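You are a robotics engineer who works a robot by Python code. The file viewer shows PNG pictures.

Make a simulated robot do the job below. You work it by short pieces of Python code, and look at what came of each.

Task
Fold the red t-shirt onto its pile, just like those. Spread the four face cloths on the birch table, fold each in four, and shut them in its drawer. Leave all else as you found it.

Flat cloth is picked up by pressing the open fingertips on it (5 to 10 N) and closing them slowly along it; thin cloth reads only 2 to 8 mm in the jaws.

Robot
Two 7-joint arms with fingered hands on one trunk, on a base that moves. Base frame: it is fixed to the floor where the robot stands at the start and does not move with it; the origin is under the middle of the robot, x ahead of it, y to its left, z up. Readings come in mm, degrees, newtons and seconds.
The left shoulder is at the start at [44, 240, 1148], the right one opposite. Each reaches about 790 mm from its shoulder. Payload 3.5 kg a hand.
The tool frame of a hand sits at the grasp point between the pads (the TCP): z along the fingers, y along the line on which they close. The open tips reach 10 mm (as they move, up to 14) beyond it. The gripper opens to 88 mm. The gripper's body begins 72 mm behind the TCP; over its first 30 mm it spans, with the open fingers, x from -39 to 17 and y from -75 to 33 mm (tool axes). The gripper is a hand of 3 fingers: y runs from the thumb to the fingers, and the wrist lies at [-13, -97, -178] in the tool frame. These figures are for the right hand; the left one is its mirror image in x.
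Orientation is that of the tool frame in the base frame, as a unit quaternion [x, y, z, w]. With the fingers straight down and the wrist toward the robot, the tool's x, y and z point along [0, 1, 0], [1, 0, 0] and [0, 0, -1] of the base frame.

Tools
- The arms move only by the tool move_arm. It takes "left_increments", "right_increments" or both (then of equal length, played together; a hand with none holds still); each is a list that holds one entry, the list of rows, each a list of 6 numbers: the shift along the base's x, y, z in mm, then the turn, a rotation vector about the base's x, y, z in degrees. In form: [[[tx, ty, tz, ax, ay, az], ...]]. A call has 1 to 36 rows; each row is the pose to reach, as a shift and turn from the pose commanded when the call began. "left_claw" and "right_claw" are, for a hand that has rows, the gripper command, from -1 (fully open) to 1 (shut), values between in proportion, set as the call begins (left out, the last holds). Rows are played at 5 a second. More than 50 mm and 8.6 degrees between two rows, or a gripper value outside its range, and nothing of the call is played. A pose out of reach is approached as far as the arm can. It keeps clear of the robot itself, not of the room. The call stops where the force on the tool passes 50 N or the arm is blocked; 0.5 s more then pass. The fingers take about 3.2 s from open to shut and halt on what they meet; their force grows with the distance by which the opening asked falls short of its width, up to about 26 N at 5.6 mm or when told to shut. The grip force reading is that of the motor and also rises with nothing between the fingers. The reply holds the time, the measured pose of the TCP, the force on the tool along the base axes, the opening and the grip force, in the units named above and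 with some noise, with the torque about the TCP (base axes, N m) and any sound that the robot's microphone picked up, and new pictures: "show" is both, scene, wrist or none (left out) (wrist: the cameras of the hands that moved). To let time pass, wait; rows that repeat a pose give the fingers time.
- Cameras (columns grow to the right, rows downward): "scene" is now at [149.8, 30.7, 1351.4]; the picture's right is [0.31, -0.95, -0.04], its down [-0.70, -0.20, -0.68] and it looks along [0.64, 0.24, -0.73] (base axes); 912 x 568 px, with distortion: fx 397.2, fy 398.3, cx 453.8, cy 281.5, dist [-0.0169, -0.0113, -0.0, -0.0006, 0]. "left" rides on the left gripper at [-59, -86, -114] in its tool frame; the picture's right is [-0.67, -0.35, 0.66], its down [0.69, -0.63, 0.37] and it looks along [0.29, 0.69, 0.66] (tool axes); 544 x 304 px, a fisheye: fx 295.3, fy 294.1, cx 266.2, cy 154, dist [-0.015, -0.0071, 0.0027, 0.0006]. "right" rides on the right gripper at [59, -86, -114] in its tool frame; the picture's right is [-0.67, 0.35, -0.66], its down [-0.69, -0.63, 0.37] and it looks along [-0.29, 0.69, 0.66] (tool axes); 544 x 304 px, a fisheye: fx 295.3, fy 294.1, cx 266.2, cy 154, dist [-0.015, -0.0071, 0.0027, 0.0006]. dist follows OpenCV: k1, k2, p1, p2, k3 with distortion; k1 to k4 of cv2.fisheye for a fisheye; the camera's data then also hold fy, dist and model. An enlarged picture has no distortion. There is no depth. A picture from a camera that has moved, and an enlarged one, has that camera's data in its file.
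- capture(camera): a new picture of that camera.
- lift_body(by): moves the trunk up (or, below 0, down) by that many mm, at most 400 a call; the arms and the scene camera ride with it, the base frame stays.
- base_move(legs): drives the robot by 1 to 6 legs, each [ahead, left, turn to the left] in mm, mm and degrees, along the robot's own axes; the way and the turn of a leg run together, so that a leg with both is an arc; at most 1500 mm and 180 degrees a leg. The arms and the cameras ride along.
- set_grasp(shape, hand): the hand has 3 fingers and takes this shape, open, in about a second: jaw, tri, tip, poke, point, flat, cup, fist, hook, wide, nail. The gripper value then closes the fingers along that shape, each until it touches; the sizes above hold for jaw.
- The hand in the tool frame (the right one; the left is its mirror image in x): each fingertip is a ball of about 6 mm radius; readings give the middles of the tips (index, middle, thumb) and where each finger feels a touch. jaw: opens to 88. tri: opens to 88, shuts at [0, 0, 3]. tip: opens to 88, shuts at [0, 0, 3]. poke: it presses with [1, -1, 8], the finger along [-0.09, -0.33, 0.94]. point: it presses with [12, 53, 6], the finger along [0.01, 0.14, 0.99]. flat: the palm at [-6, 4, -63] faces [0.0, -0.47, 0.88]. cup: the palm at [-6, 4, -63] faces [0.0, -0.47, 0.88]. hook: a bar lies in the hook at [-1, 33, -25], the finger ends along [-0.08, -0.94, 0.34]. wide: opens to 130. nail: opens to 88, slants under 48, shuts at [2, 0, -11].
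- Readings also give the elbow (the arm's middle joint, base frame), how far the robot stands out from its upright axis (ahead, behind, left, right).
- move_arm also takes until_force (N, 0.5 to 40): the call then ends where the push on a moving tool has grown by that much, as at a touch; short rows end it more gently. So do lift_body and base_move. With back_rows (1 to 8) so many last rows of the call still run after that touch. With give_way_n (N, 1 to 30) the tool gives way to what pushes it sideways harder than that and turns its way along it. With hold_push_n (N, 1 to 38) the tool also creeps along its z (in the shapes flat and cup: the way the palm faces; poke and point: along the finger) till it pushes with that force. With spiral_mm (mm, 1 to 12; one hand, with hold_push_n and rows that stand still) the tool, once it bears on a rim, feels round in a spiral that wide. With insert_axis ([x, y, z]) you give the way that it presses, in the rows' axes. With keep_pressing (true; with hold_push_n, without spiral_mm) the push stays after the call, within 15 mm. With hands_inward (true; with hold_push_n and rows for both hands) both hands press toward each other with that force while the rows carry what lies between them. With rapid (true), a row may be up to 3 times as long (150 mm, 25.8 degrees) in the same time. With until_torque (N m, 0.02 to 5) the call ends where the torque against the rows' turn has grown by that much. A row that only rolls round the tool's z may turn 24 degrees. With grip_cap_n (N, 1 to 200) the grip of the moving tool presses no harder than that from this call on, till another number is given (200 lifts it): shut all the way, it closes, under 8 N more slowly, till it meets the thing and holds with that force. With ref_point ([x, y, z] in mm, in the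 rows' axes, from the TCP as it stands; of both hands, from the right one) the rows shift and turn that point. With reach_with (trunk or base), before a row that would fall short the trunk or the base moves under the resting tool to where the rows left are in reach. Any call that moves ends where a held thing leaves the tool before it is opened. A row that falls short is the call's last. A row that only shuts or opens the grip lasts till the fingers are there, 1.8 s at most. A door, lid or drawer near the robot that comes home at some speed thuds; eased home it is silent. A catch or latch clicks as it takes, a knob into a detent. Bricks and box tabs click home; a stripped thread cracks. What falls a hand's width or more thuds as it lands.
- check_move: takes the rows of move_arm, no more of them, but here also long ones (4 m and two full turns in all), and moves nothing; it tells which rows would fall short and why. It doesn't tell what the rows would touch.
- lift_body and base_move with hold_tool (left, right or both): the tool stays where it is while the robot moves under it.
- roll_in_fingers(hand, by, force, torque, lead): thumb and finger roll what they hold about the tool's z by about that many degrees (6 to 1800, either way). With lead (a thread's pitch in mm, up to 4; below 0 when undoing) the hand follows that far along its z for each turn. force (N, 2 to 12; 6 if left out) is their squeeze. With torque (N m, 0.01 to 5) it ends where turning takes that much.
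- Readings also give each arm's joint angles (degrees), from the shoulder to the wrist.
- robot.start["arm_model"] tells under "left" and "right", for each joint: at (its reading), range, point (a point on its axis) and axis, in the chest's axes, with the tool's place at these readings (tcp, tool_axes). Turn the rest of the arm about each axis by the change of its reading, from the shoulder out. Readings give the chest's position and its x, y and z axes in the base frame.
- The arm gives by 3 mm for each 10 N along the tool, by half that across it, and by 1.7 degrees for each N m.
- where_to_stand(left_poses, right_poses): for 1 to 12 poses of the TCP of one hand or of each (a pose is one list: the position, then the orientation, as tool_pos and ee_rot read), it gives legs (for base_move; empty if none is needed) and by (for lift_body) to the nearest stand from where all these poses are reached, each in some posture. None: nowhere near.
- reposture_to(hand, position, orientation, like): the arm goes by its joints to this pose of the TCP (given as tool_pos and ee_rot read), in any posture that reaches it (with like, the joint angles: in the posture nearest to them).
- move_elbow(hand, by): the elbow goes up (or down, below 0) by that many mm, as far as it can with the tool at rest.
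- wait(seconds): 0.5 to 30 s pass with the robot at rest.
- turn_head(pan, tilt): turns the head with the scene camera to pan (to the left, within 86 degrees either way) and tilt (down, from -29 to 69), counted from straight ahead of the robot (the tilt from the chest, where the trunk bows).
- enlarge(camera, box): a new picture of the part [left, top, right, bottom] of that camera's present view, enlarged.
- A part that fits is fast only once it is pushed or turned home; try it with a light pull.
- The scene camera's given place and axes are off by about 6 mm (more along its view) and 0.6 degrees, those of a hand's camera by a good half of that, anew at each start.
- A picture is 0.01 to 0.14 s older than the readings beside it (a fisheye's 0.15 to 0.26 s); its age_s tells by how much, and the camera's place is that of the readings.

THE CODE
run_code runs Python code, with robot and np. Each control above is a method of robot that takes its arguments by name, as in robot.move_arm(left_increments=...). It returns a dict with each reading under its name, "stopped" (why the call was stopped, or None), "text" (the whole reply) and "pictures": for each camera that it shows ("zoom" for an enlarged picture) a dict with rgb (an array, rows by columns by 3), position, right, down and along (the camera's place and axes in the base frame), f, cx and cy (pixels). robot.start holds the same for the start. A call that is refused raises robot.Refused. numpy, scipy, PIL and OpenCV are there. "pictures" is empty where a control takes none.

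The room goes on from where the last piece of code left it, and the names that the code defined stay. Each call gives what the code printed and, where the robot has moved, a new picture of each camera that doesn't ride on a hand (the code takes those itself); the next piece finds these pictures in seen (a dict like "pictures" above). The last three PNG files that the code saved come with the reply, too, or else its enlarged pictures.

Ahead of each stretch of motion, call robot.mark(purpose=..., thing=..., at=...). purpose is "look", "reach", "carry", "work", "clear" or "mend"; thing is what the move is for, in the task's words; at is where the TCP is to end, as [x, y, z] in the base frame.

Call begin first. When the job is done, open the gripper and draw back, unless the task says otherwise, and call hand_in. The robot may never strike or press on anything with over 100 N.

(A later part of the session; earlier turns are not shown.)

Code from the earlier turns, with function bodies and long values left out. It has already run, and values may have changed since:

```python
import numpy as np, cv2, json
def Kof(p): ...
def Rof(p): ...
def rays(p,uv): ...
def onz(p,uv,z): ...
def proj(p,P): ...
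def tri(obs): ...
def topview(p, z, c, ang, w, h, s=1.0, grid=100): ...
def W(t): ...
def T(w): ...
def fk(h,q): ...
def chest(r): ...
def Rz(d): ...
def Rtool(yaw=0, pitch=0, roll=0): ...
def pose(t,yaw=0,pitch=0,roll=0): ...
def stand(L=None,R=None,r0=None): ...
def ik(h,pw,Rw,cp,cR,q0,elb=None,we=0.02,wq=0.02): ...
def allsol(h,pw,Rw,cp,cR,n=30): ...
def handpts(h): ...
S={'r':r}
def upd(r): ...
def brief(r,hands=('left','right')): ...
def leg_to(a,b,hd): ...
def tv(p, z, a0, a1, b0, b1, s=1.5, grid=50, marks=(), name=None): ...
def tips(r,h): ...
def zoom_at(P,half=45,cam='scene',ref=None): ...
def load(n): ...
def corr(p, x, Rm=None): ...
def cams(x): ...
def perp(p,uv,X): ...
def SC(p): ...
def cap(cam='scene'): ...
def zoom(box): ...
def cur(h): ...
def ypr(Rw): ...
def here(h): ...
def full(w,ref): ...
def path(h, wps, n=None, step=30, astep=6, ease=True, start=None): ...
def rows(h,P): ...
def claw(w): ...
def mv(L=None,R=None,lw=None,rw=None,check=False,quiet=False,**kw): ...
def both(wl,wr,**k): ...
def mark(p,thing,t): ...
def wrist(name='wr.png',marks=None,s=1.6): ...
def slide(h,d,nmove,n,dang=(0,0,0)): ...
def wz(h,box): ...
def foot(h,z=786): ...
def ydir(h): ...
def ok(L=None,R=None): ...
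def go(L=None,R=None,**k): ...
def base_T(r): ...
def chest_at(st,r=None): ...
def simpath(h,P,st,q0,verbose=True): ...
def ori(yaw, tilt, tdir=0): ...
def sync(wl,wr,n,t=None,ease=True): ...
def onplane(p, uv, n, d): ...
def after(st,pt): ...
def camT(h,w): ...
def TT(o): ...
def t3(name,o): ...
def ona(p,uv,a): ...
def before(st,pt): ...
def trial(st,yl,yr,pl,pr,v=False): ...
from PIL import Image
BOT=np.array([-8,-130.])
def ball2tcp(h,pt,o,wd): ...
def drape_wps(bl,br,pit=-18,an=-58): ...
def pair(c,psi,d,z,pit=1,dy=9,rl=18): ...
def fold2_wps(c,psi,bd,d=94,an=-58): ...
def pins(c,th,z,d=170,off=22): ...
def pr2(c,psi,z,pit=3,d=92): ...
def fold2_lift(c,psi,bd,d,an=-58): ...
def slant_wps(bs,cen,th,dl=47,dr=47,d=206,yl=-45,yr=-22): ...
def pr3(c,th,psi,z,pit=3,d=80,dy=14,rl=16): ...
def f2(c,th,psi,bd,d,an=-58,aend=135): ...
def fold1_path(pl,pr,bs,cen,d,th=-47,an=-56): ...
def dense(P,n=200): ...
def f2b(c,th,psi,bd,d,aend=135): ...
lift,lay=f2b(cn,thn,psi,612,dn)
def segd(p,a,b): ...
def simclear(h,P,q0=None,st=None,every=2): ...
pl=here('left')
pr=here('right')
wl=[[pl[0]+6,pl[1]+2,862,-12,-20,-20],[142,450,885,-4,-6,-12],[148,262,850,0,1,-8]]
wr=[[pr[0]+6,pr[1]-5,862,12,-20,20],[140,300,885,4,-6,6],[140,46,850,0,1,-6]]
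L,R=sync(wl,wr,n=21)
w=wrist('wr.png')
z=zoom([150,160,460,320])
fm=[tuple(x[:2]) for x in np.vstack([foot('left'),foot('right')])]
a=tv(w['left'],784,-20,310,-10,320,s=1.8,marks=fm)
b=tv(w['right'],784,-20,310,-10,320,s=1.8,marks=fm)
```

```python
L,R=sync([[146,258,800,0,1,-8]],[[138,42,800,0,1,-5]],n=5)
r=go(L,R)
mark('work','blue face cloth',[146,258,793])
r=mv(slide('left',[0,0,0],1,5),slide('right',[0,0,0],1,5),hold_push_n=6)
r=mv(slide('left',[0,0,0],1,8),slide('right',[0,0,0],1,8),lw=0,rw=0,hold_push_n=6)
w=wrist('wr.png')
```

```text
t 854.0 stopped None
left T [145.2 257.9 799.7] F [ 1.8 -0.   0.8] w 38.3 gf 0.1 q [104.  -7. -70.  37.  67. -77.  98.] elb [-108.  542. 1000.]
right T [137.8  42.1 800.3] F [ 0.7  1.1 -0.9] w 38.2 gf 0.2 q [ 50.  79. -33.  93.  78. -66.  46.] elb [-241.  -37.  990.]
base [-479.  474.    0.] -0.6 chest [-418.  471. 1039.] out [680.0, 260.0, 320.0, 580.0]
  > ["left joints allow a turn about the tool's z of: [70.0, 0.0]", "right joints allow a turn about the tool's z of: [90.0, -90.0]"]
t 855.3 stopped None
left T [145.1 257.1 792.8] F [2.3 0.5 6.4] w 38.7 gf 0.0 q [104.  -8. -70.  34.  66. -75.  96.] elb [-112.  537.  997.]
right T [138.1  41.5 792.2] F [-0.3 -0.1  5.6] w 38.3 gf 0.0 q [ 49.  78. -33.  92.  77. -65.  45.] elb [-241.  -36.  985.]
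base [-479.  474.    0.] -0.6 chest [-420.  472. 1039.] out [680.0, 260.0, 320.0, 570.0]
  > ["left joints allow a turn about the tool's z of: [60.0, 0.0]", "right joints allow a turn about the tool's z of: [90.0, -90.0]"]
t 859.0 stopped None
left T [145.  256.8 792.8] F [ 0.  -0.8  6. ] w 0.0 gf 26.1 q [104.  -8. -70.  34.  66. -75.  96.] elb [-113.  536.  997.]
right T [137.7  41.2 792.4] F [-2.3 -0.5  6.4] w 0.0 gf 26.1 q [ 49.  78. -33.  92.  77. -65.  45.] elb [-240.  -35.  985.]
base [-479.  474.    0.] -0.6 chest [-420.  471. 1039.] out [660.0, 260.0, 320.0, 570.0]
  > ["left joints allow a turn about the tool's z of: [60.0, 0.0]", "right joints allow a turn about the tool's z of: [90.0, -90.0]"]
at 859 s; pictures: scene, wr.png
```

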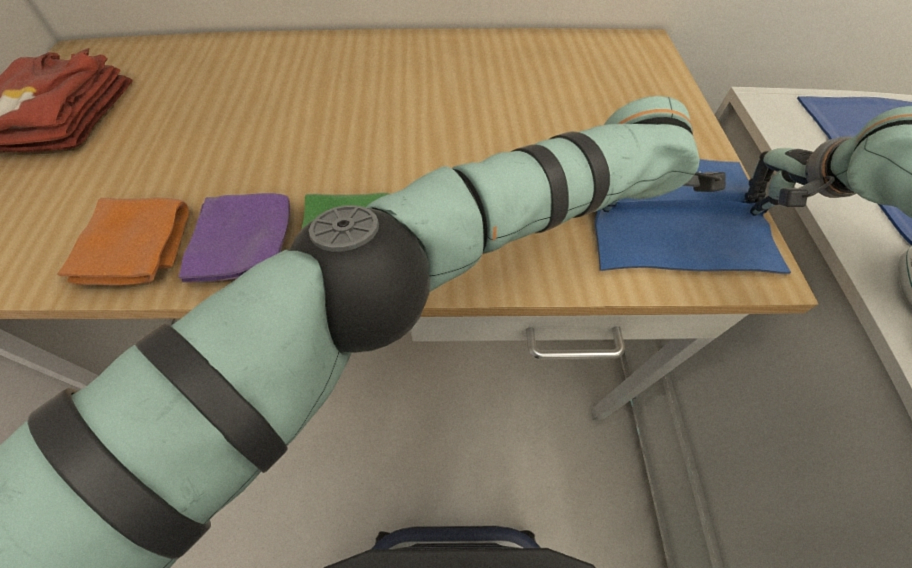

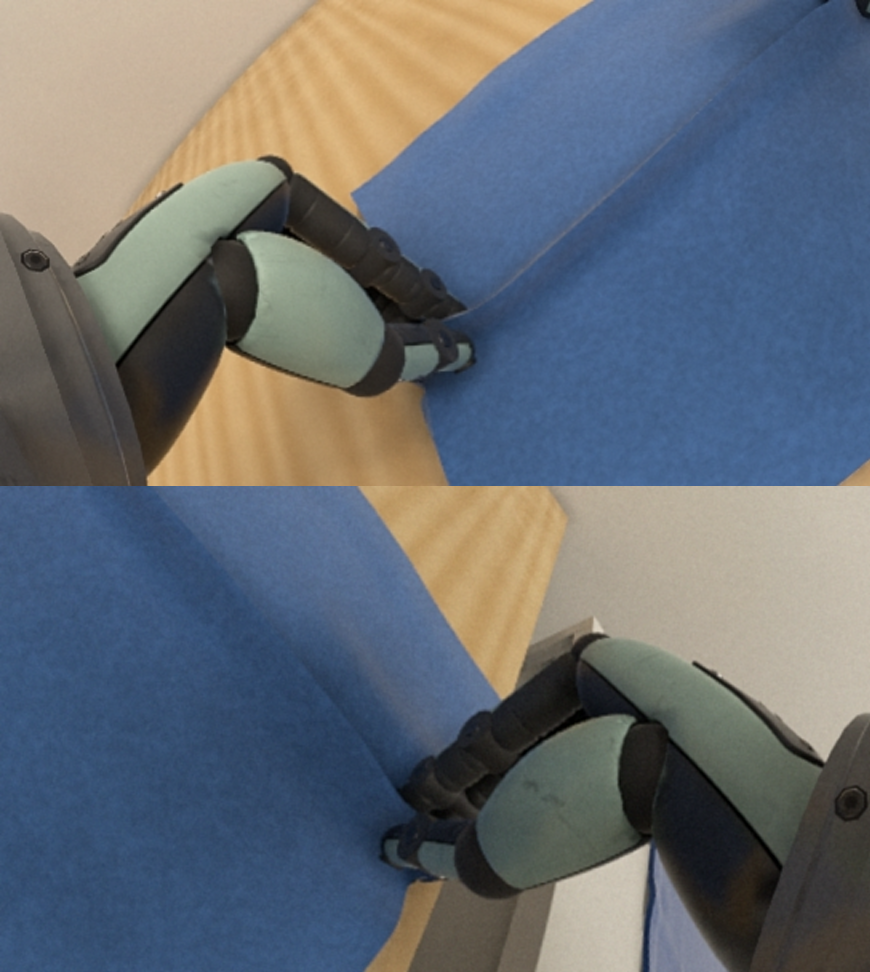

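```python
pl=here('left');pr=here('right'); dnow=np.linalg.norm(pl[:2]-pr[:2]); print(dnow)
wl,wr=fold1_path(pl,pr,414,(122,410),dnow-1,an=-62)
for w_,o in zip(wl[:6],(-8,-7,-5,-4,-4,-3)): w_[5]+=o
for w_,o in zip(wr[:6],(-5,-5,-4,-4,-4,-3)): w_[5]+=o
wl[1][1]+=25; wr[1][1]+=25
L,R=sync(wl,wr,n=31)
simclear('left',L,every=3); simclear('right',R,every=2); mv(L,R,check=True)
```

```text
215.73931027979117
left [145. 257. 810.  -0.   0.  -8.] 0.0 [105.  -8. -68.  34.  68. -77.  95.] elb [-110.  534. 1005.] wr [ 47. 295. 984.] bot 428
left [139. 259. 859.   0.  -3.  -8.] 0.0 [109.  -5. -63.  37.  75. -85.  95.] elb [-103.  540. 1030.] wr [  50.  297. 1038.] bot 430
left [114. 324. 898.   0.  -5.  -7.] 0.0 [ 105.   13.  -62.   68.   85. -103.  109.] elb [ -65.  626. 1037.] wr [  32.  359. 1081.] bot 491
left [ 79. 414. 914.   0.  -7.  -7.] 0.0 [ 102.   31.  -62.   93.   97. -111.  119.] elb [ -56.  722. 1046.] wr [   6.  447. 1101.] bot 577
left [ 34. 510. 921.   0. -10.  -5.] 0.0 [  98.   49.  -60.  113.  107. -114.  122.] elb [ -78.  818. 1059.] wr [ -29.  540. 1112.] bot 670
left [-57. 521. 908.   0. -18.  -4.] 0.0 [ 102.   54.  -64.  128.  118. -114.  136.] elb [ -87.  833. 1080.] wr [ -96.  547. 1106.] bot 682
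left [-38. 521. 829.   0. -20.  -3.] 0.0 [  90.   49.  -67.  123.  104. -111.  129.] elb [ -85.  831. 1016.] wr [ -69.  544. 1029.] bot 677
left [ 55. 516. 815.  -9. -17.   4.] 0.0 [  89.   42.  -64.  102.   97. -109.  102.] elb [-74. 796. 996.] wr [  15.  524. 1013.] bot 654
left [138. 499. 810. -22. -14.   7.] 0.0 [ 89.  32. -61.  80.  87. -99.  69.] elb [-65. 751. 985.] wr [  87.  509. 1006.] bot 646
left [196. 474. 806. -35. -12.  10.] 0.0 [ 93.  23. -59.  59.  82. -86.  40.] elb [-61. 700. 987.] wr [ 137.  493. 1000.] bot 639
left [233. 449. 804. -45. -10.  12.] 0.0 [ 97.  13. -57.  36.  82. -75.  14.] elb [-65. 643. 998.] wr [169. 477. 995.] bot 633
right [137.  41. 809.   0.   0.  -5.] 0.0 [ 52.  78. -34.  92.  80. -68.  45.] elb [-236.  -37.  990.] wr [ 39.  45. 987.] bot 154
right [134.  41. 845.   0.  -2.  -5.] 0.0 [ 56.  80. -33.  92.  87. -75.  45.] elb [-232.  -38. 1008.] wr [  43.   44. 1026.] bot 152
right [126.  57. 874.   0.  -3.  -5.] 0.0 [ 60.  82. -34.  94.  92. -82.  50.] elb [-228.  -37. 1022.] wr [  40.   60. 1057.] bot 162
right [108. 108. 899.   0.  -5.  -5.] 0.0 [ 66.  81. -36. 102.  96. -91.  62.] elb [-217.  -32. 1033.] wr [  27.  111. 1084.] bot 191
right [ 86. 165. 911.   0.  -7.  -5.] 0.0 [  73.   79.  -41.  110.  100. -101.   76.] elb [-198.  -20. 1040.] wr [  11.  168. 1099.] bot 209
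right [ 63. 235. 917.   0.  -8.  -5.] 0.0 [  82.   73.  -47.  116.  105. -110.   93.] elb [-165.    5. 1046.] wr [  -7.  237. 1108.] bot 207
right [ 33. 295. 921.   0. -10.  -4.] 0.0 [  91.   67.  -54.  120.  111. -117.  108.] elb [-136.   34. 1060.] wr [ -30.  295. 1114.] bot 208
right [-20. 307. 918.   0. -15.  -4.] 0.0 [  94.   69.  -58.  128.  119. -118.  117.] elb [-140.   31. 1076.] wr [ -69.  306. 1115.] bot 208
right [-64. 307. 885.   0. -18.  -4.] 0.0 [  91.   70.  -60.  136.  118. -116.  122.] elb [-146.   23. 1066.] wr [-101.  306. 1085.] bot 206
right [-37. 307. 829.   0. -20.  -3.] 0.0 [  82.   66.  -60.  130.  106. -112.  115.] elb [-142.   27. 1020.] wr [ -68.  304. 1030.] bot 207
right [  6. 305. 817.  -3. -20.   1.] 0.0 [  78.   64.  -58.  120.  103. -107.  108.] elb [-141.   30. 1003.] wr [ -23.  292. 1018.] bot 208
right [ 35. 303. 813.  -7. -21.   4.] 0.0 [  77.   62.  -56.  113.  101. -104.  108.] elb [-140.   33.  995.] wr [   4.  281. 1012.] bot 210
right [ 55. 301. 810. -13. -21.   6.] 0.0 [  77.   61.  -56.  109.  100. -103.  110.] elb [-137.   37.  992.] wr [  22.  277. 1008.] bot 211
right [ 66. 301. 807. -18. -22.   8.] 0.0 [  77.   61.  -56.  107.   99. -102.  114.] elb [-135.   40.  991.] wr [  30.  275. 1005.] bot 212
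right [ 73. 302. 805. -22. -22.   9.] 0.0 [  77.   60.  -56.  106.   99. -101.  118.] elb [-134.   41.  990.] wr [  34.  274. 1003.] bot 213
right [ 76. 302. 804. -26. -22.  10.] 0.0 [  77.   60.  -57.  106.   98. -101.  123.] elb [-134.   42.  989.] wr [  34.  275. 1001.] bot 213
left hand would fall short: row 3 (row 3: the arm would meet the robot's body; short by 17.0 mm and 1.0 degrees; another posture of the arm reaches the last pose; with reach_with the robot looks for a place from which the rows are in reach)
at 859 s; pictures: scene
```

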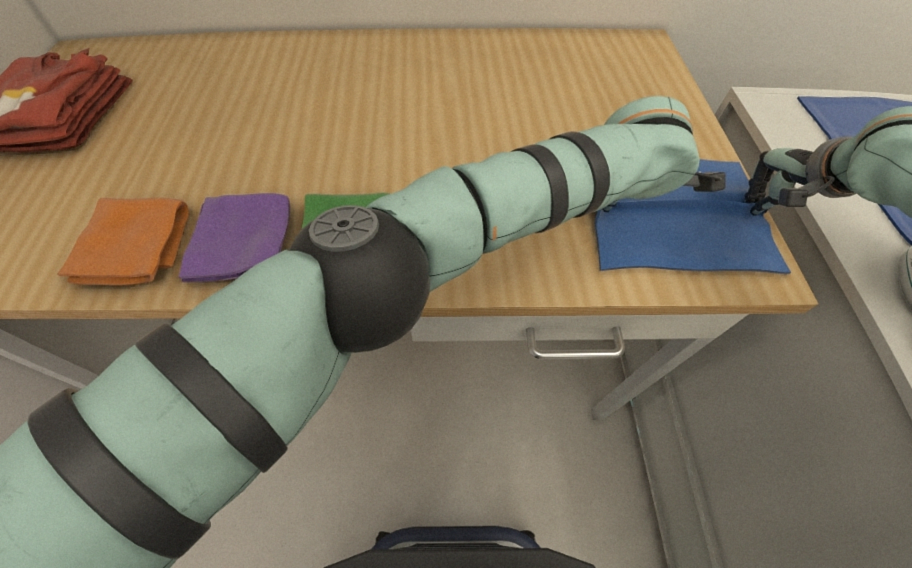

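```python
wl[0][1]+=22; wr[0][1]+=22; wl[0][4]=-3; wr[0][4]=-3
L,R=sync(wl,wr,n=31)
ok(L,R)
mark('work','blue face cloth',wl[-1])
r=mv(L,R)
z=zoom([370,130,650,320]); Image.fromarray(z['rgb']).save('z.png')
```

```text
t 865.7 stopped None
left T [232.9 448.7 800.7] F [-3.  -0.4  0.7] w 0.0 gf 25.7 q [ 98.  15. -60.  39.  85. -74.  16.] elb [ -63.  653. 1000.]
right T [ 76.7 302.  800.7] F [ 1.7  3.1 -1.1] w 0.0 gf 25.5 q [  76.   61.  -56.  107.   98. -101.  123.] elb [-137.   42.  989.]
base [-479.  474.    0.] -0.6 chest [-417.  472. 1039.] out [750.0, 260.0, 300.0, 500.0]
  > ["left joints allow a turn about the tool's z of: [10.0, -60.0]", "right joints allow a turn about the tool's z of: [80.0, -140.0]"]
at 866 s; pictures: scene, z.png
```

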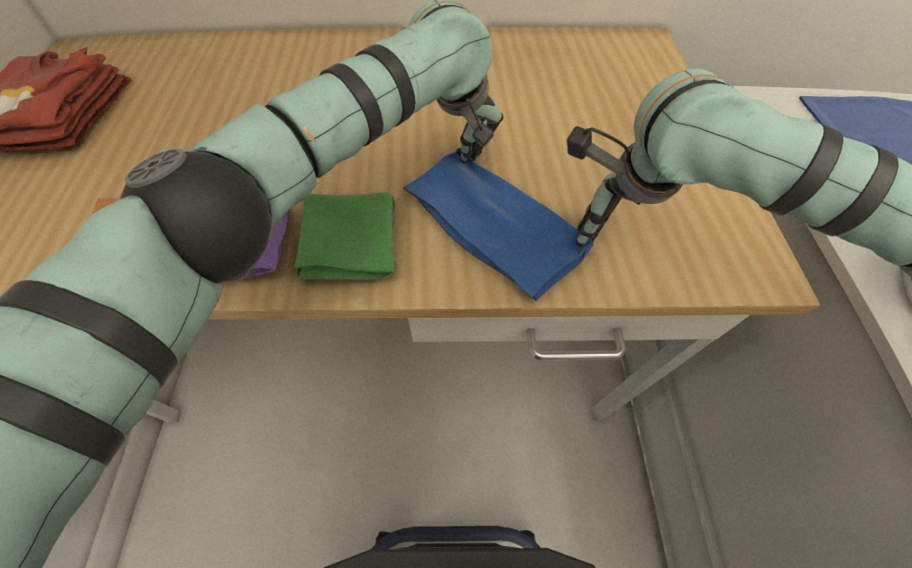

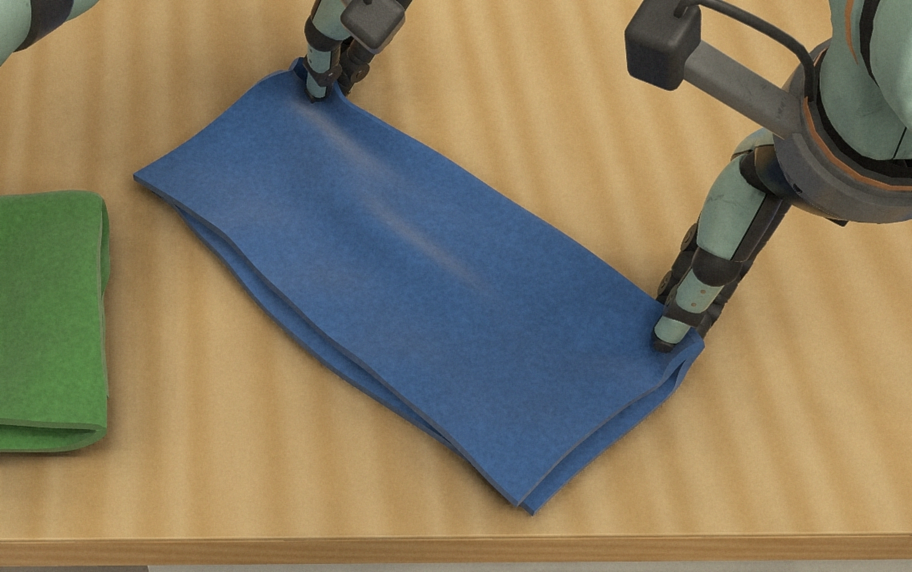

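```python
wl,wr=pair((125,405),10,185,868,rl=12)
mark('clear','blue face cloth',wl)
L=slide('left',[3.5,-3.5,6],5,6); R=slide('right',[3.5,-3.5,6],5,6)
r=go(L,R,lw=40,rw=40)
pl=here('left');pr=here('right')
L,R=sync([[pl[0]-2,pl[1],838,*pl[3:]],wl],[[pr[0]+2,pr[1],838,*pr[3:]],wr],n=12)
r=go(L,R,lw=54,rw=46)
w=wrist()
z=zoom([370,130,650,320]); Image.fromarray(z['rgb']).save('z.png')
a=tv(w['left'],788,-40,300,250,580,s=1.8); b=tv(z,788,-40,300,250,580,s=1.8)
Image.fromarray(np.hstack([a,b])).save('tv.png')
```

```text
t 867.0 stopped None
left T [237.4 445.6 806.5] F [ 0.4 -0.2 -0.6] w 40.1 gf 0.0 q [ 99.  13. -60.  35.  85. -74.  14.] elb [ -64.  642. 1006.]
right T [ 79.5 298.2 805.9] F [-0.4  1.6 -1.7] w 39.6 gf 0.2 q [  76.   61.  -55.  106.   99. -102.  122.] elb [-137.   40.  992.]
base [-479.  474.    0.] -0.6 chest [-417.  472. 1039.] out [760.0, 260.0, 300.0, 500.0]
  > ["left joints allow a turn about the tool's z of: [10.0, -60.0]", "right joints allow a turn about the tool's z of: [70.0, -140.0]"]
t 870.0 stopped None
left T [108.  496.7 868.2] F [-0.2 -0.3 -0.4] w 53.5 gf 0.1 q [ 90.  46. -62. 107.  78. -96. 115.] elb [ -78.  819. 1009.]
right T [141.1 314.2 868.8] F [-0.1  0.5 -2.2] w 45.4 gf 0.0 q [ 70.  58. -37. 100.  89. -81.  58.] elb [-142.   43.  965.]
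base [-479.  474.    0.] -0.6 chest [-417.  472. 1038.] out [680.0, 260.0, 410.0, 500.0]
  > ["left joints allow a turn about the tool's z of: [160.0, -50.0]", "right joints allow a turn about the tool's z of: [120.0, -110.0]"]
at 870 s; pictures: scene, wr.png, z.png, tv.png
```

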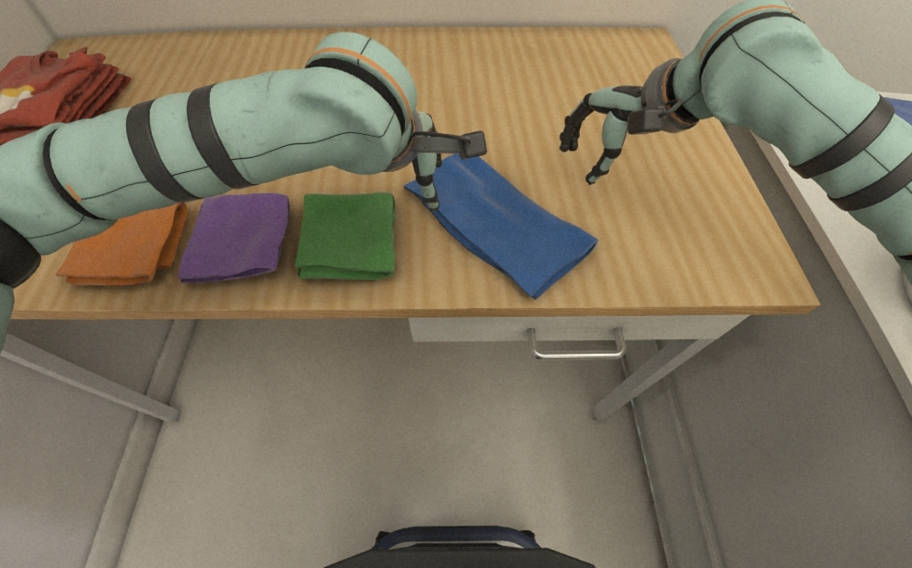

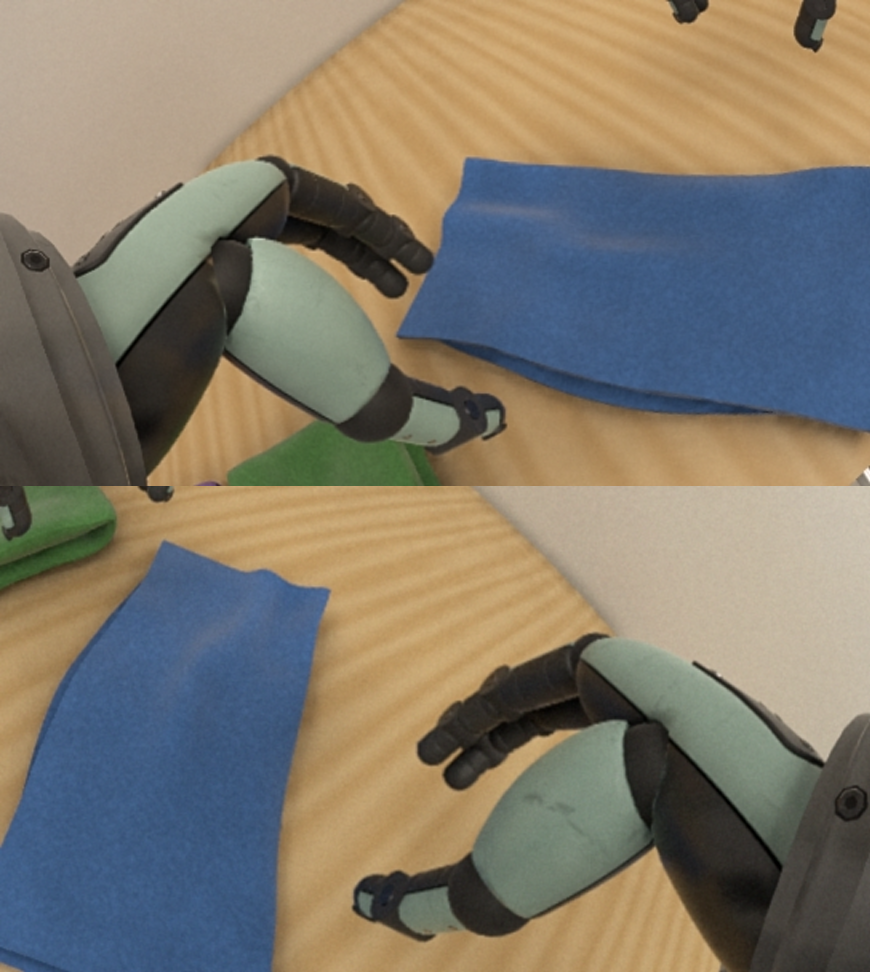

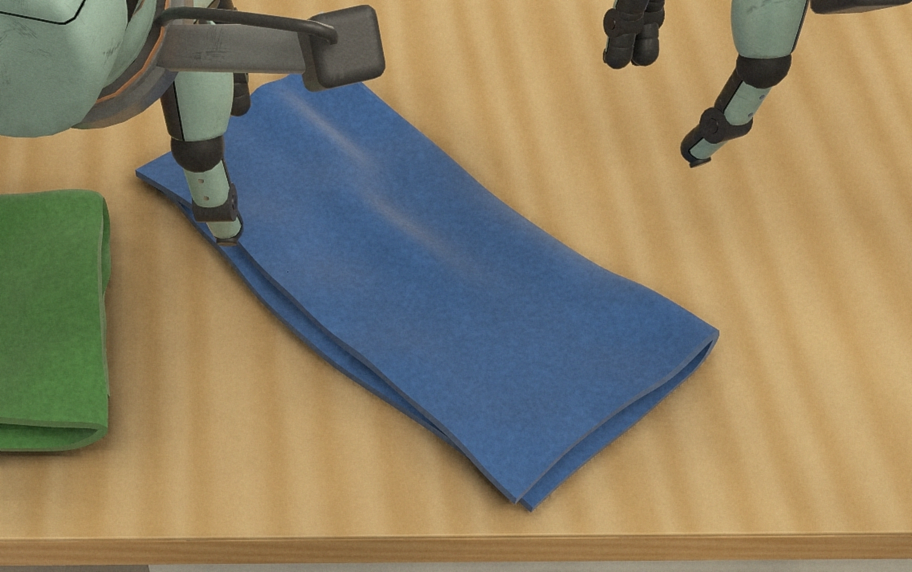

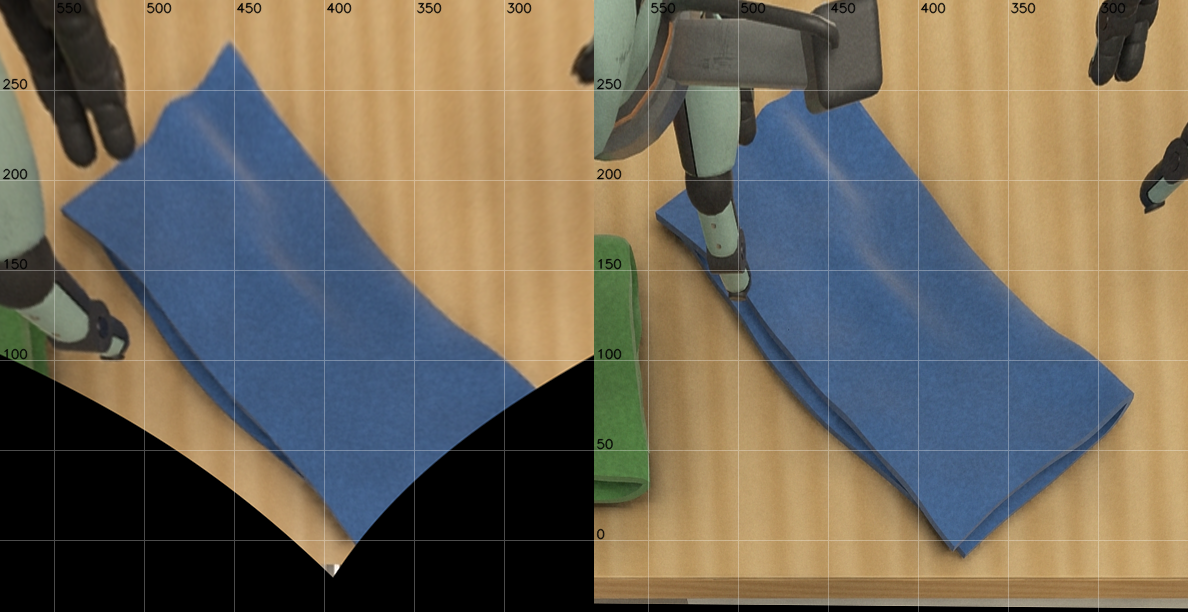

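```python
cg=(126,412.2); th=42; psi=41; dd=82
hl,hr=pr3(cg,th,psi,842,3,dd); dl,dr=pr3(cg,th,psi,805,3,dd)
L,R=sync([hl,dl],[hr,dr],n=12)
ql=simclear('left',L,every=4); ok(L,R)
mark('reach','blue face cloth',dl)
r=mv(L,R)
mark('work','blue face cloth',dl)
r=mv(slide('left',[0,0,0],1,6),slide('right',[0,0,0],1,6),hold_push_n=9)
w=wrist('a.png')
r=mv(slide('left',[0,0,0],1,11),slide('right',[0,0,0],1,11),lw=0,rw=0,hold_push_n=9)
w=wrist('wr.png')
```

```text
left [107. 491. 868.   4.   2. -12.] 0.0 [ 90.  44. -63. 107.  77. -98. 119.] elb [ -74.  809. 1008.] wr [   2.  533. 1037.] bot 663
left [101. 459. 863.  19.   2. -14.] 0.0 [  95.   36.  -68.  104.   80. -112.  145.] elb [ -59.  761. 1013.] wr [ -15.  477. 1027.] bot 607
left [ 99. 443. 844.  27.   3. -15.] 0.0 [  96.   31.  -71.  100.   81. -118.  158.] elb [ -56.  733. 1007.] wr [ -22.  448. 1007.] bot 578
left [ 99. 443. 805.  27.   3. -15.] 0.0 [  92.   29.  -74.   98.   74. -114.  157.] elb [-60. 732. 984.] wr [-22. 448. 968.] bot 578
t 873.5 stopped None
left T [ 99.3 442.2 805.2] F [ 1.   1.2 -1. ] w 53.5 gf 0.0 q [  92.   29.  -74.   99.   75. -114.  157.] elb [-62. 734. 985.]
right T [153.8 382.4 804.9] F [ 1.4 -0.1 -0.1] w 45.4 gf 0.1 q [ 72.  40. -36.  74. 109. -82.   7.] elb [-107.  121.  923.]
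base [-479.  474.    0.] -0.6 chest [-417.  472. 1038.] out [680.0, 260.0, 320.0, 430.0]
  > ["left joints allow a turn about the tool's z of: [90.0, -10.0]", "right joints allow a turn about the tool's z of: [150.0, -40.0]"]
t 875.2 stopped None
left T [100.2 439.4 795.8] F [-0.7  2.6  7.5] w 53.8 gf 0.1 q [  91.   28.  -74.   97.   72. -113.  156.] elb [-63. 730. 978.]
right T [150.8 385.4 795.3] F [ 2.3 -1.3  8.1] w 45.5 gf 0.1 q [ 71.  39. -36.  73. 108. -81.   6.] elb [-110.  123.  917.]
base [-479.  474.    0.] -0.6 chest [-420.  473. 1039.] out [680.0, 260.0, 320.0, 430.0]
  > ["left joints allow a turn about the tool's z of: [90.0, -10.0]", "right joints allow a turn about the tool's z of: [150.0, -50.0]"]
t 880.1 stopped None
left T [101.8 438.6 795. ] F [2.7 0.  9.4] w 3.8 gf 25.7 q [  91.   28.  -74.   96.   72. -112.  156.] elb [-63. 729. 977.]
right T [149.9 386.9 794.6] F [1.5 1.  8.5] w 0.0 gf 26.4 q [ 70.  39. -36.  73. 108. -80.   6.] elb [-110.  123.  916.]
base [-479.  474.    0.] -0.6 chest [-420.  473. 1039.] out [680.0, 260.0, 320.0, 430.0]
  > ["left joints allow a turn about the tool's z of: [90.0, -40.0]", "right joints allow a turn about the tool's z of: [150.0, -50.0]"]
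at 880 s; pictures: scene, a.png, wr.png
```

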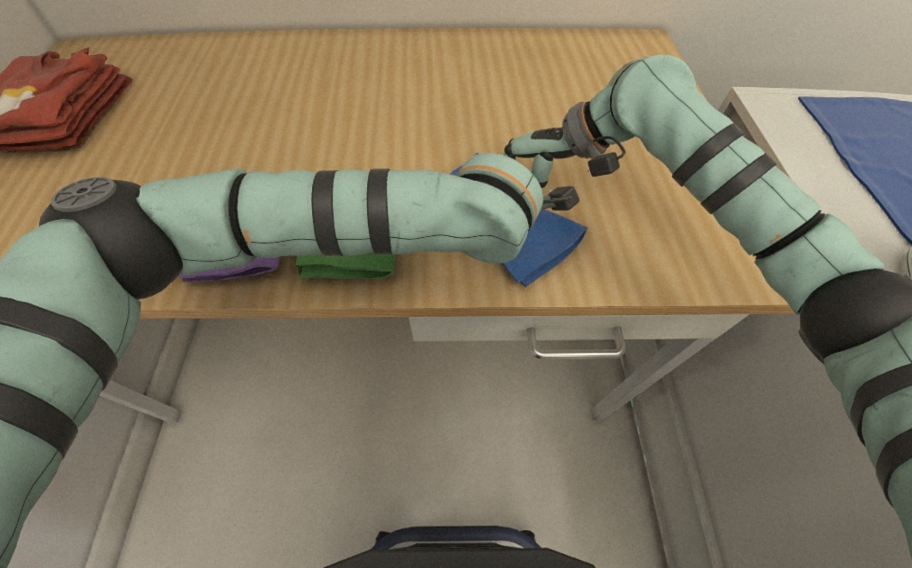

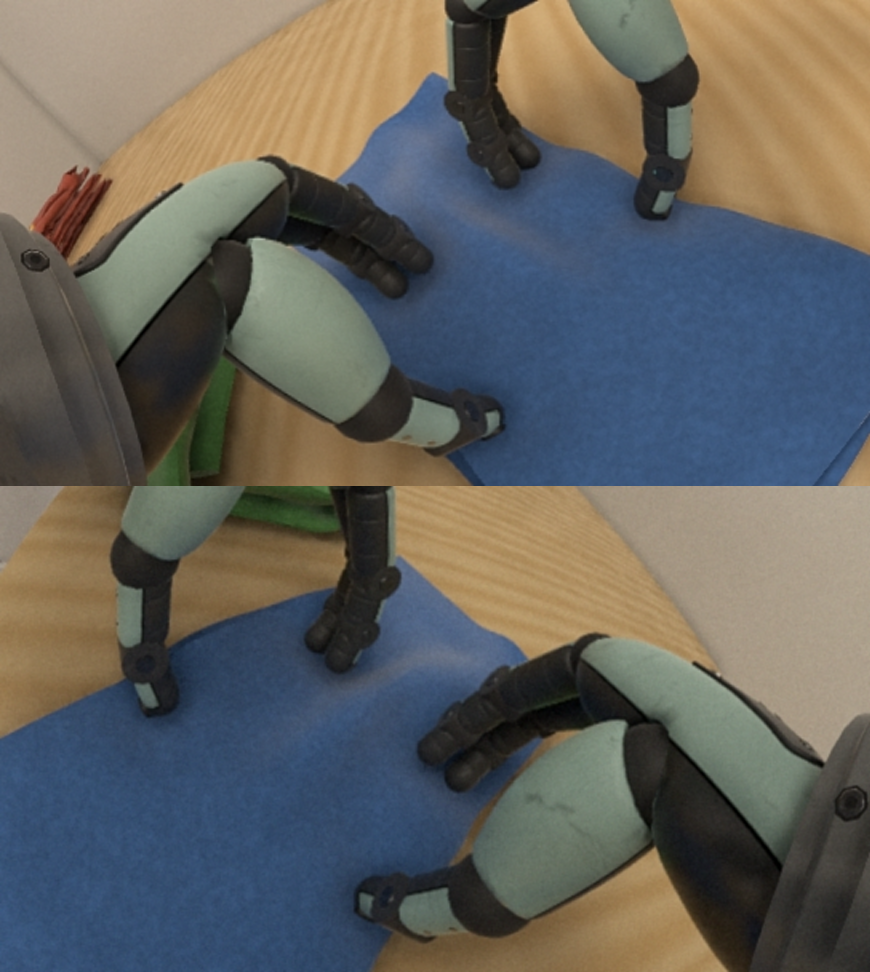

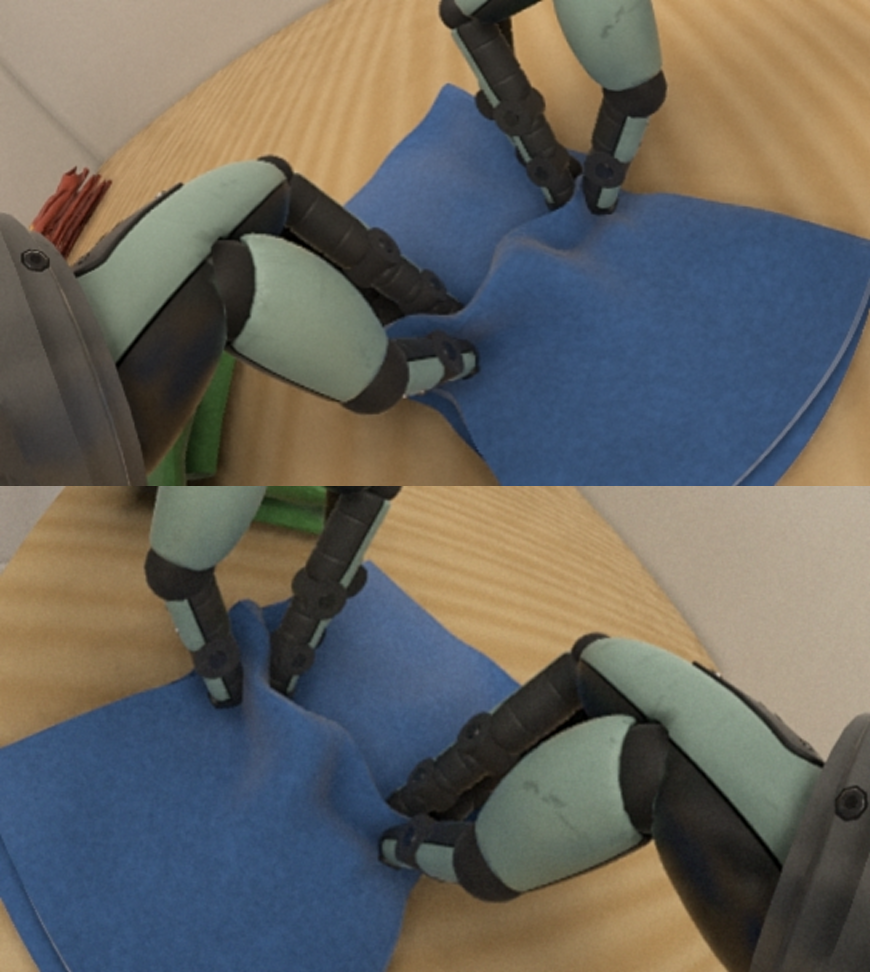

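```python
pl=here('left');pr=here('right'); cn=(pl[:2]+pr[:2])/2; v=pl[:2]-pr[:2]; dn=np.linalg.norm(v); thn=np.degrees(np.arctan2(-v[0],v[1])); print(cn,dn,thn)
lift,lay=f2b(cn,thn,psi,455,dn+2)
mark('work','blue face cloth',lay[-1][0])
L,R=sync([x[0] for x in lift],[x[1] for x in lift],n=19)
ok(L,R)
k=int(np.argmax(L[:,2]>850))+1
r=mv(L[:k],R[:k])
w=wrist('wr.png')
```

```text
[125.82578165 412.74736241] 70.63773778937147 42.93868269822779
t 881.9 stopped None
left T [ 96.3 439.4 855.7] F [ 0.4  0.  -1.3] w 2.2 gf 26.0 q [  97.   30.  -70.  100.   84. -120.  159.] elb [ -58.  732. 1014.]
right T [145.7 384.1 854.1] F [ 1.9 -0.2 -1.9] w 0.0 gf 26.5 q [ 76.  42. -37.  77. 114. -87.  14.] elb [-100.  114.  950.]
base [-479.  474.    0.] -0.6 chest [-417.  472. 1038.] out [670.0, 260.0, 320.0, 440.0]
  > ["left joints allow a turn about the tool's z of: [340.0, -10.0]", "right joints allow a turn about the tool's z of: [150.0, -50.0]"]
at 882 s; pictures: scene, wr.png
```

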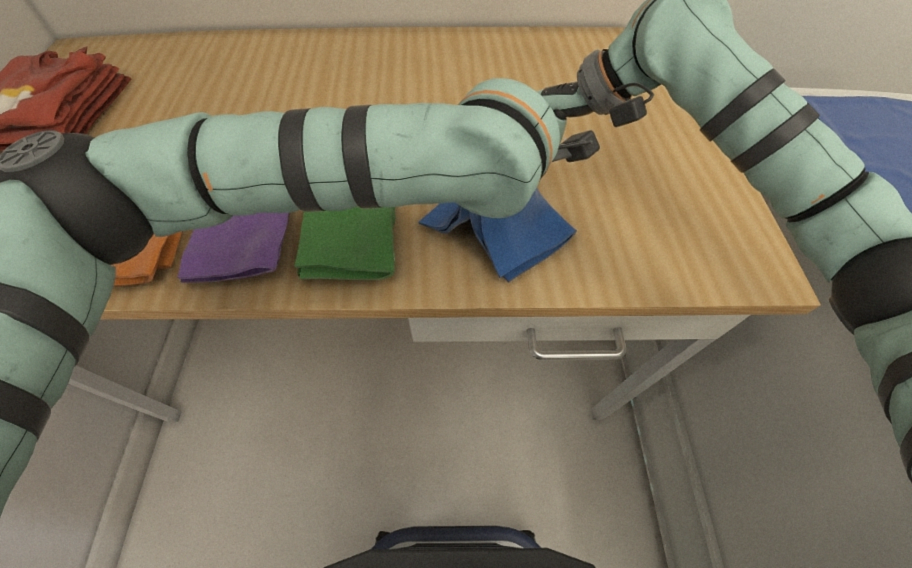

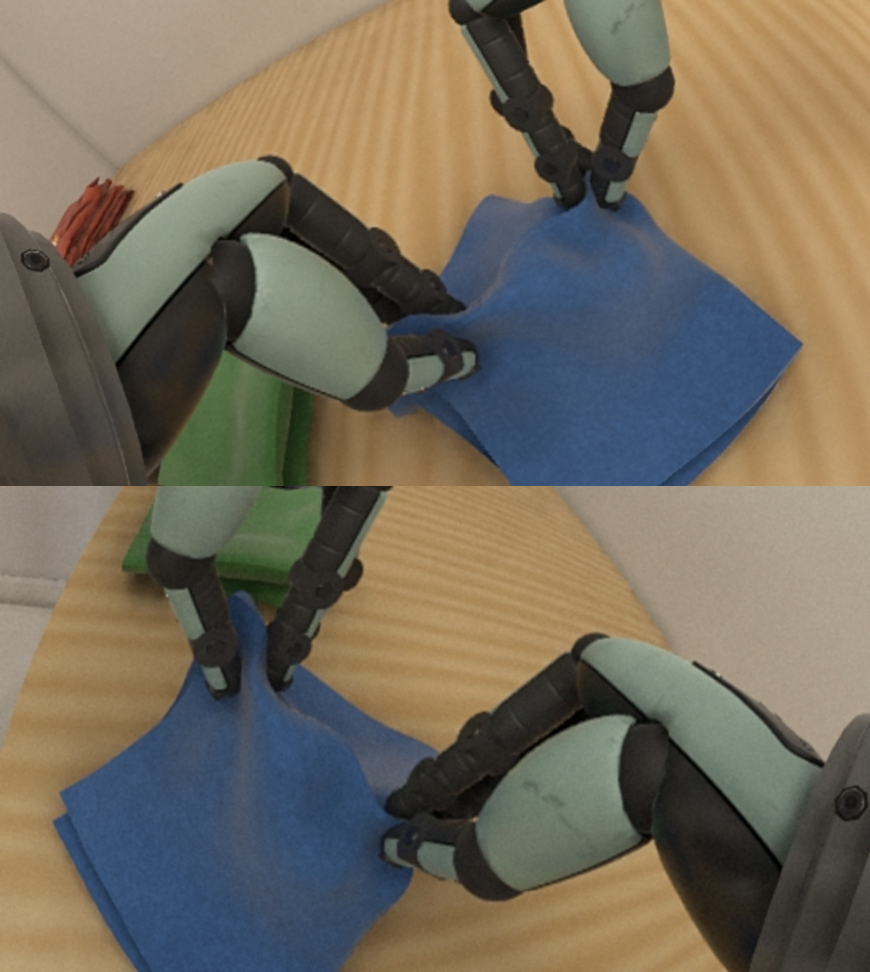

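```python
lift,lay=f2b(cn,thn,psi,455,dn+5)
L,R=sync([x[0] for x in lift[1:]],[x[1] for x in lift[1:]],n=16)
r=go(L,R)
w=wrist('wr.png')
```

```text
t 885.6 stopped None
left T [-92.3 493.6 844.4] F [ 0.1 -1.7  0.1] w 0.5 gf 26.2 q [  76.   49.  -52.  131.  104. -102.  120.] elb [-107.  855.  964.]
right T [-92.  417.8 844.4] F [0.4 2.4 0.2] w 0.0 gf 26.2 q [ 82.  60. -60. 133. 104. -88. 112.] elb [-126.   51. 1009.]
base [-479.  474.    0.] -0.6 chest [-419.  473. 1040.] out [450.0, 260.0, 450.0, 480.0]
  > ["left joints allow a turn about the tool's z of: [120.0, -90.0]", "right joints allow a turn about the tool's z of: [90.0, -120.0]"]
at 886 s; pictures: scene, wr.png
```

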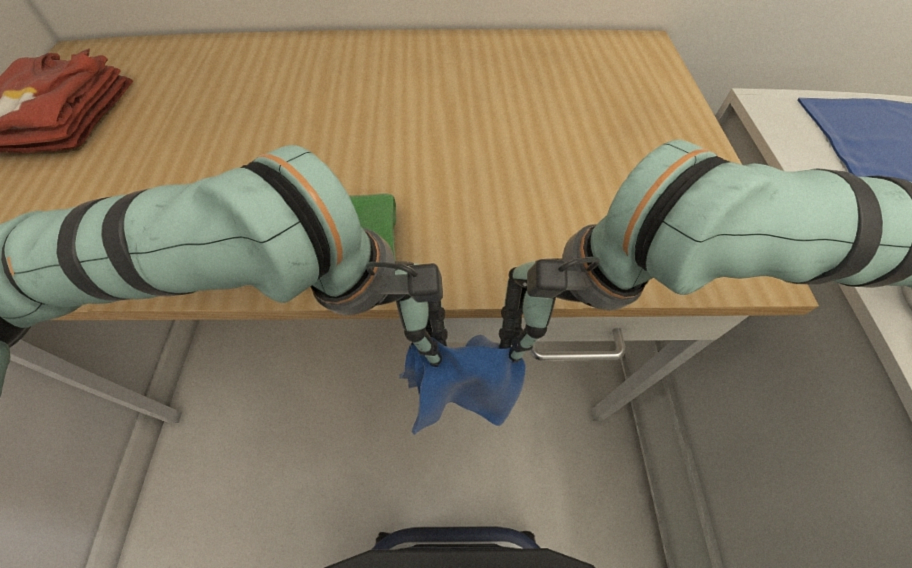

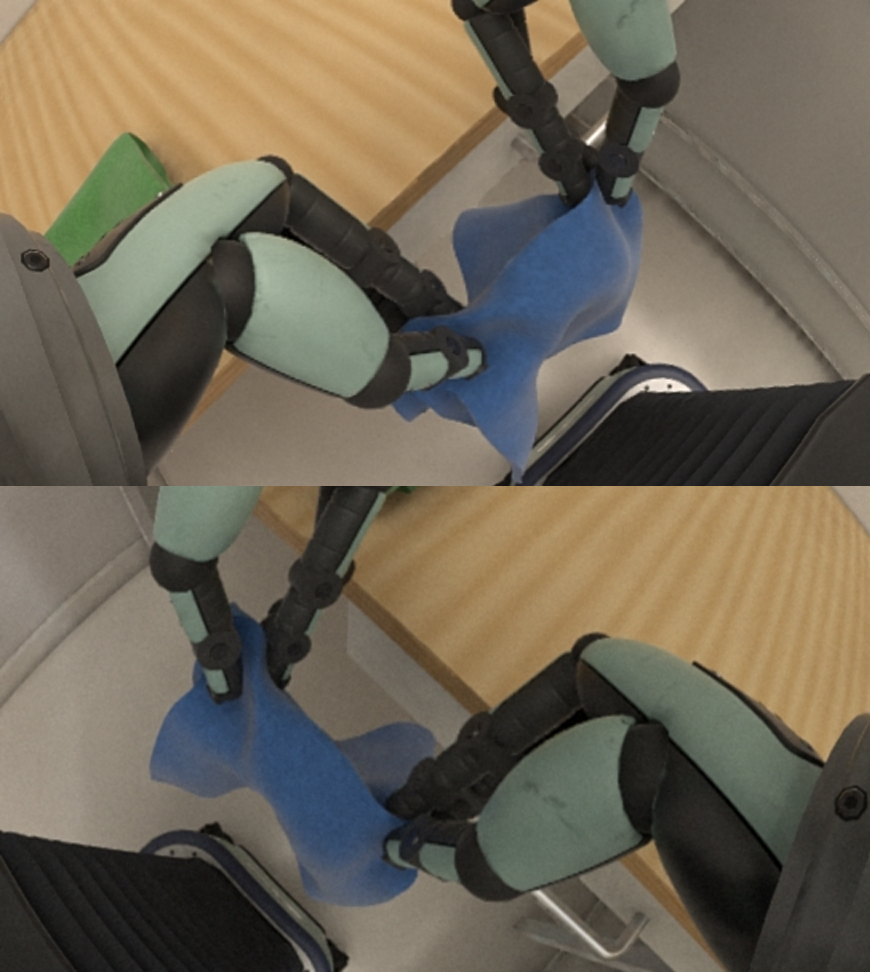

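```python
L,R=sync([x[0] for x in lay],[x[1] for x in lay],n=13)
r=go(L,R)
z=zoom([380,160,590,320]); Image.fromarray(z['rgb']).save('z.png'); w=wrist('wr.png')
```

```text
t 889.6 stopped None
left T [135.1 492.5 810.8] F [ 0.1 -1.3 -0.7] w 0.5 gf 26.0 q [ 82.  32. -47.  71. 103. -96.  74.] elb [-76. 768. 954.]
right T [135.5 417.  810.5] F [ 1.4 -0.8 -0.9] w 0.0 gf 26.0 q [ 85.  40. -56.  74. 109. -88.  69.] elb [-81. 142. 980.]
base [-479.  474.    0.] -0.6 chest [-417.  473. 1039.] out [680.0, 260.0, 370.0, 400.0]
  > ["left joints allow a turn about the tool's z of: [70.0, -70.0]", "right joints allow a turn about the tool's z of: [80.0, -70.0]"]
at 890 s; pictures: scene, z.png, wr.png
```

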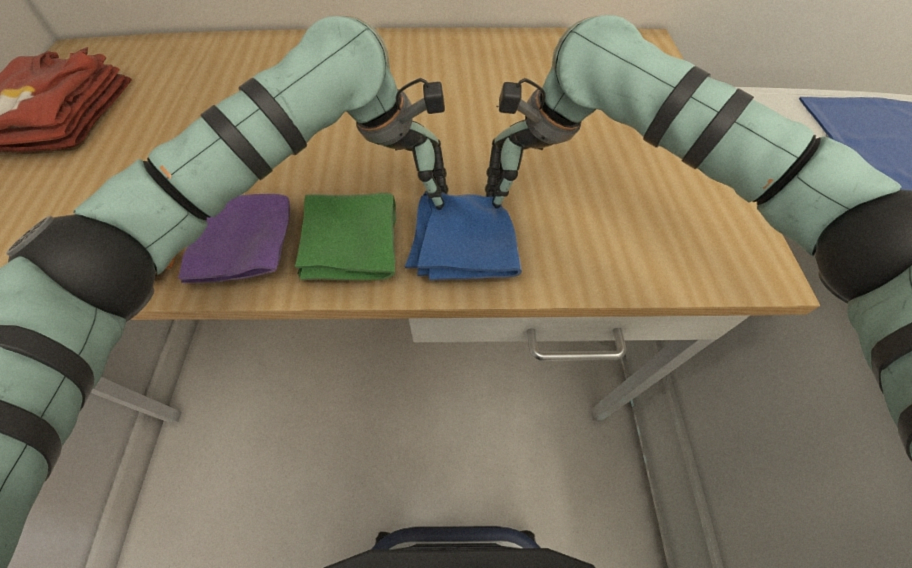

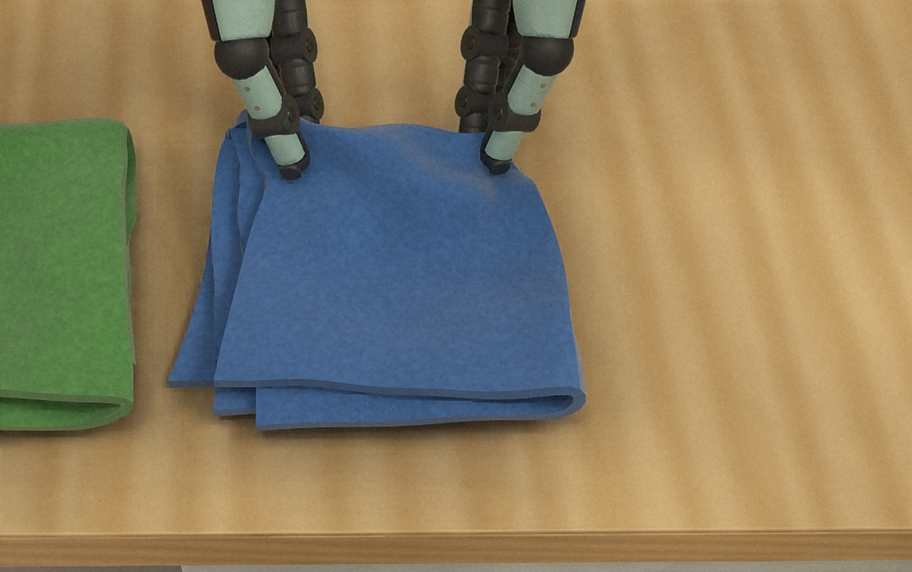

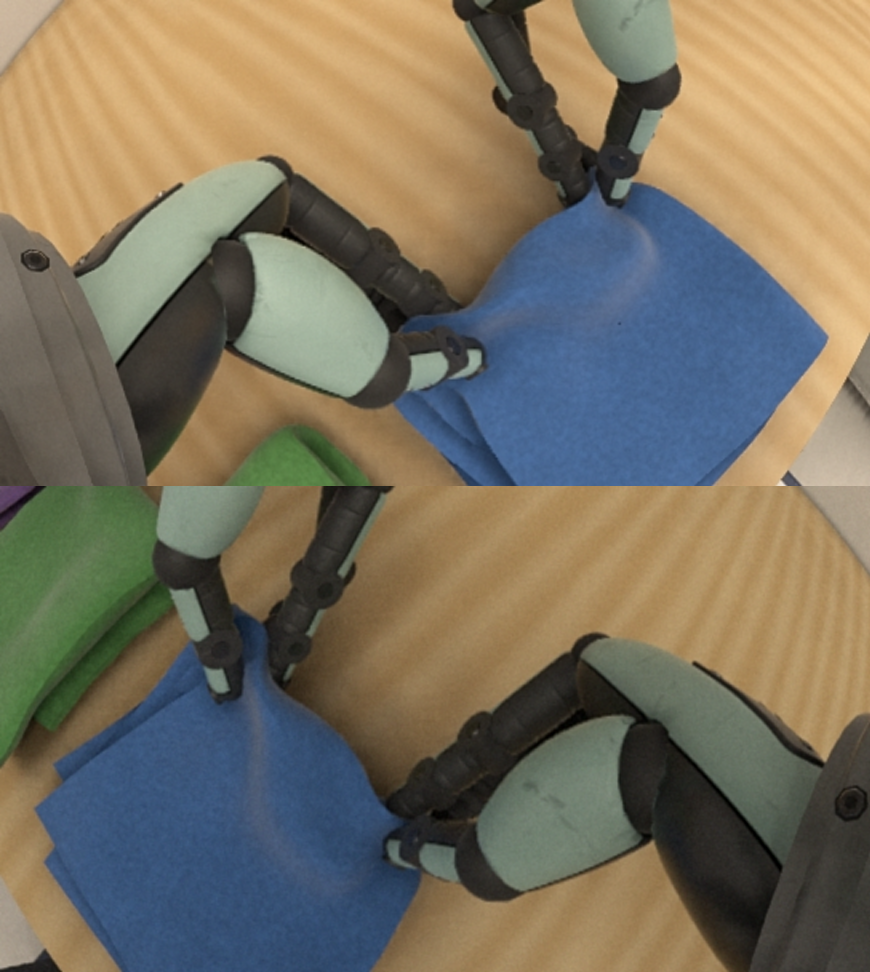

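```python
mark('clear','blue face cloth',[120,560,900])
L=slide('left',[6,2,6],5,6); R=slide('right',[6,-2,6],5,6)
r=go(L,R,lw=42,rw=42)
pl=here('left');pr=here('right')
wl=[[pl[0]+6,pl[1]+4,862,-12,-20,-20],[130,620,905,0,-12,-6]]
wr=[[pr[0]+6,pr[1]-4,862,12,-18,20],[110,310,900,0,12,0]]
L,R=sync(wl,wr,n=10)
r=go(L,R,lw=38,rw=34)
zh1=zoom([490,300,670,380]); Image.fromarray(zh1['rgb']).save('zh.png')
zc1=zoom([280,160,560,310]); Image.fromarray(zc1['rgb']).save('z.png')
w=wrist('wr.png')
```

```text
t 890.9 stopped None
left T [141.  494.3 817.2] F [-0.4 -0.  -0.9] w 42.5 gf 0.1 q [ 83.  32. -46.  69. 104. -97.  73.] elb [-74. 765. 959.]
right T [141.6 414.4 817. ] F [ 1.   2.3 -2.1] w 42.5 gf 0.1 q [ 86.  40. -56.  72. 110. -89.  68.] elb [-80. 145. 984.]
base [-479.  474.    0.] -0.6 chest [-417.  473. 1039.] out [690.0, 260.0, 370.0, 400.0]
  > ["left joints allow a turn about the tool's z of: [70.0, -70.0]", "right joints allow a turn about the tool's z of: [70.0, -70.0]"]
t 893.5 stopped None
left T [130.3 620.  904.5] F [-0.5 -0.8 -0.3] w 38.2 gf 0.0 q [  85.   55.  -47.   97.  102. -108.   92.] elb [-104.  868. 1017.]
right T [110.1 309.7 900.1] F [ 0.4  1.5 -2.3] w 32.8 gf 0.1 q [ 85.  66. -59. 121.  73. -96. 105.] elb [-139.   34. 1038.]
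base [-479.  474.    0.] -0.6 chest [-418.  473. 1039.] out [670.0, 260.0, 470.0, 500.0]
  > ["left joints allow a turn about the tool's z of: [110.0, -90.0]", "right joints allow a turn about the tool's z of: [40.0, -160.0]"]
at 894 s; pictures: scene, zh.png, z.png, wr.png
```

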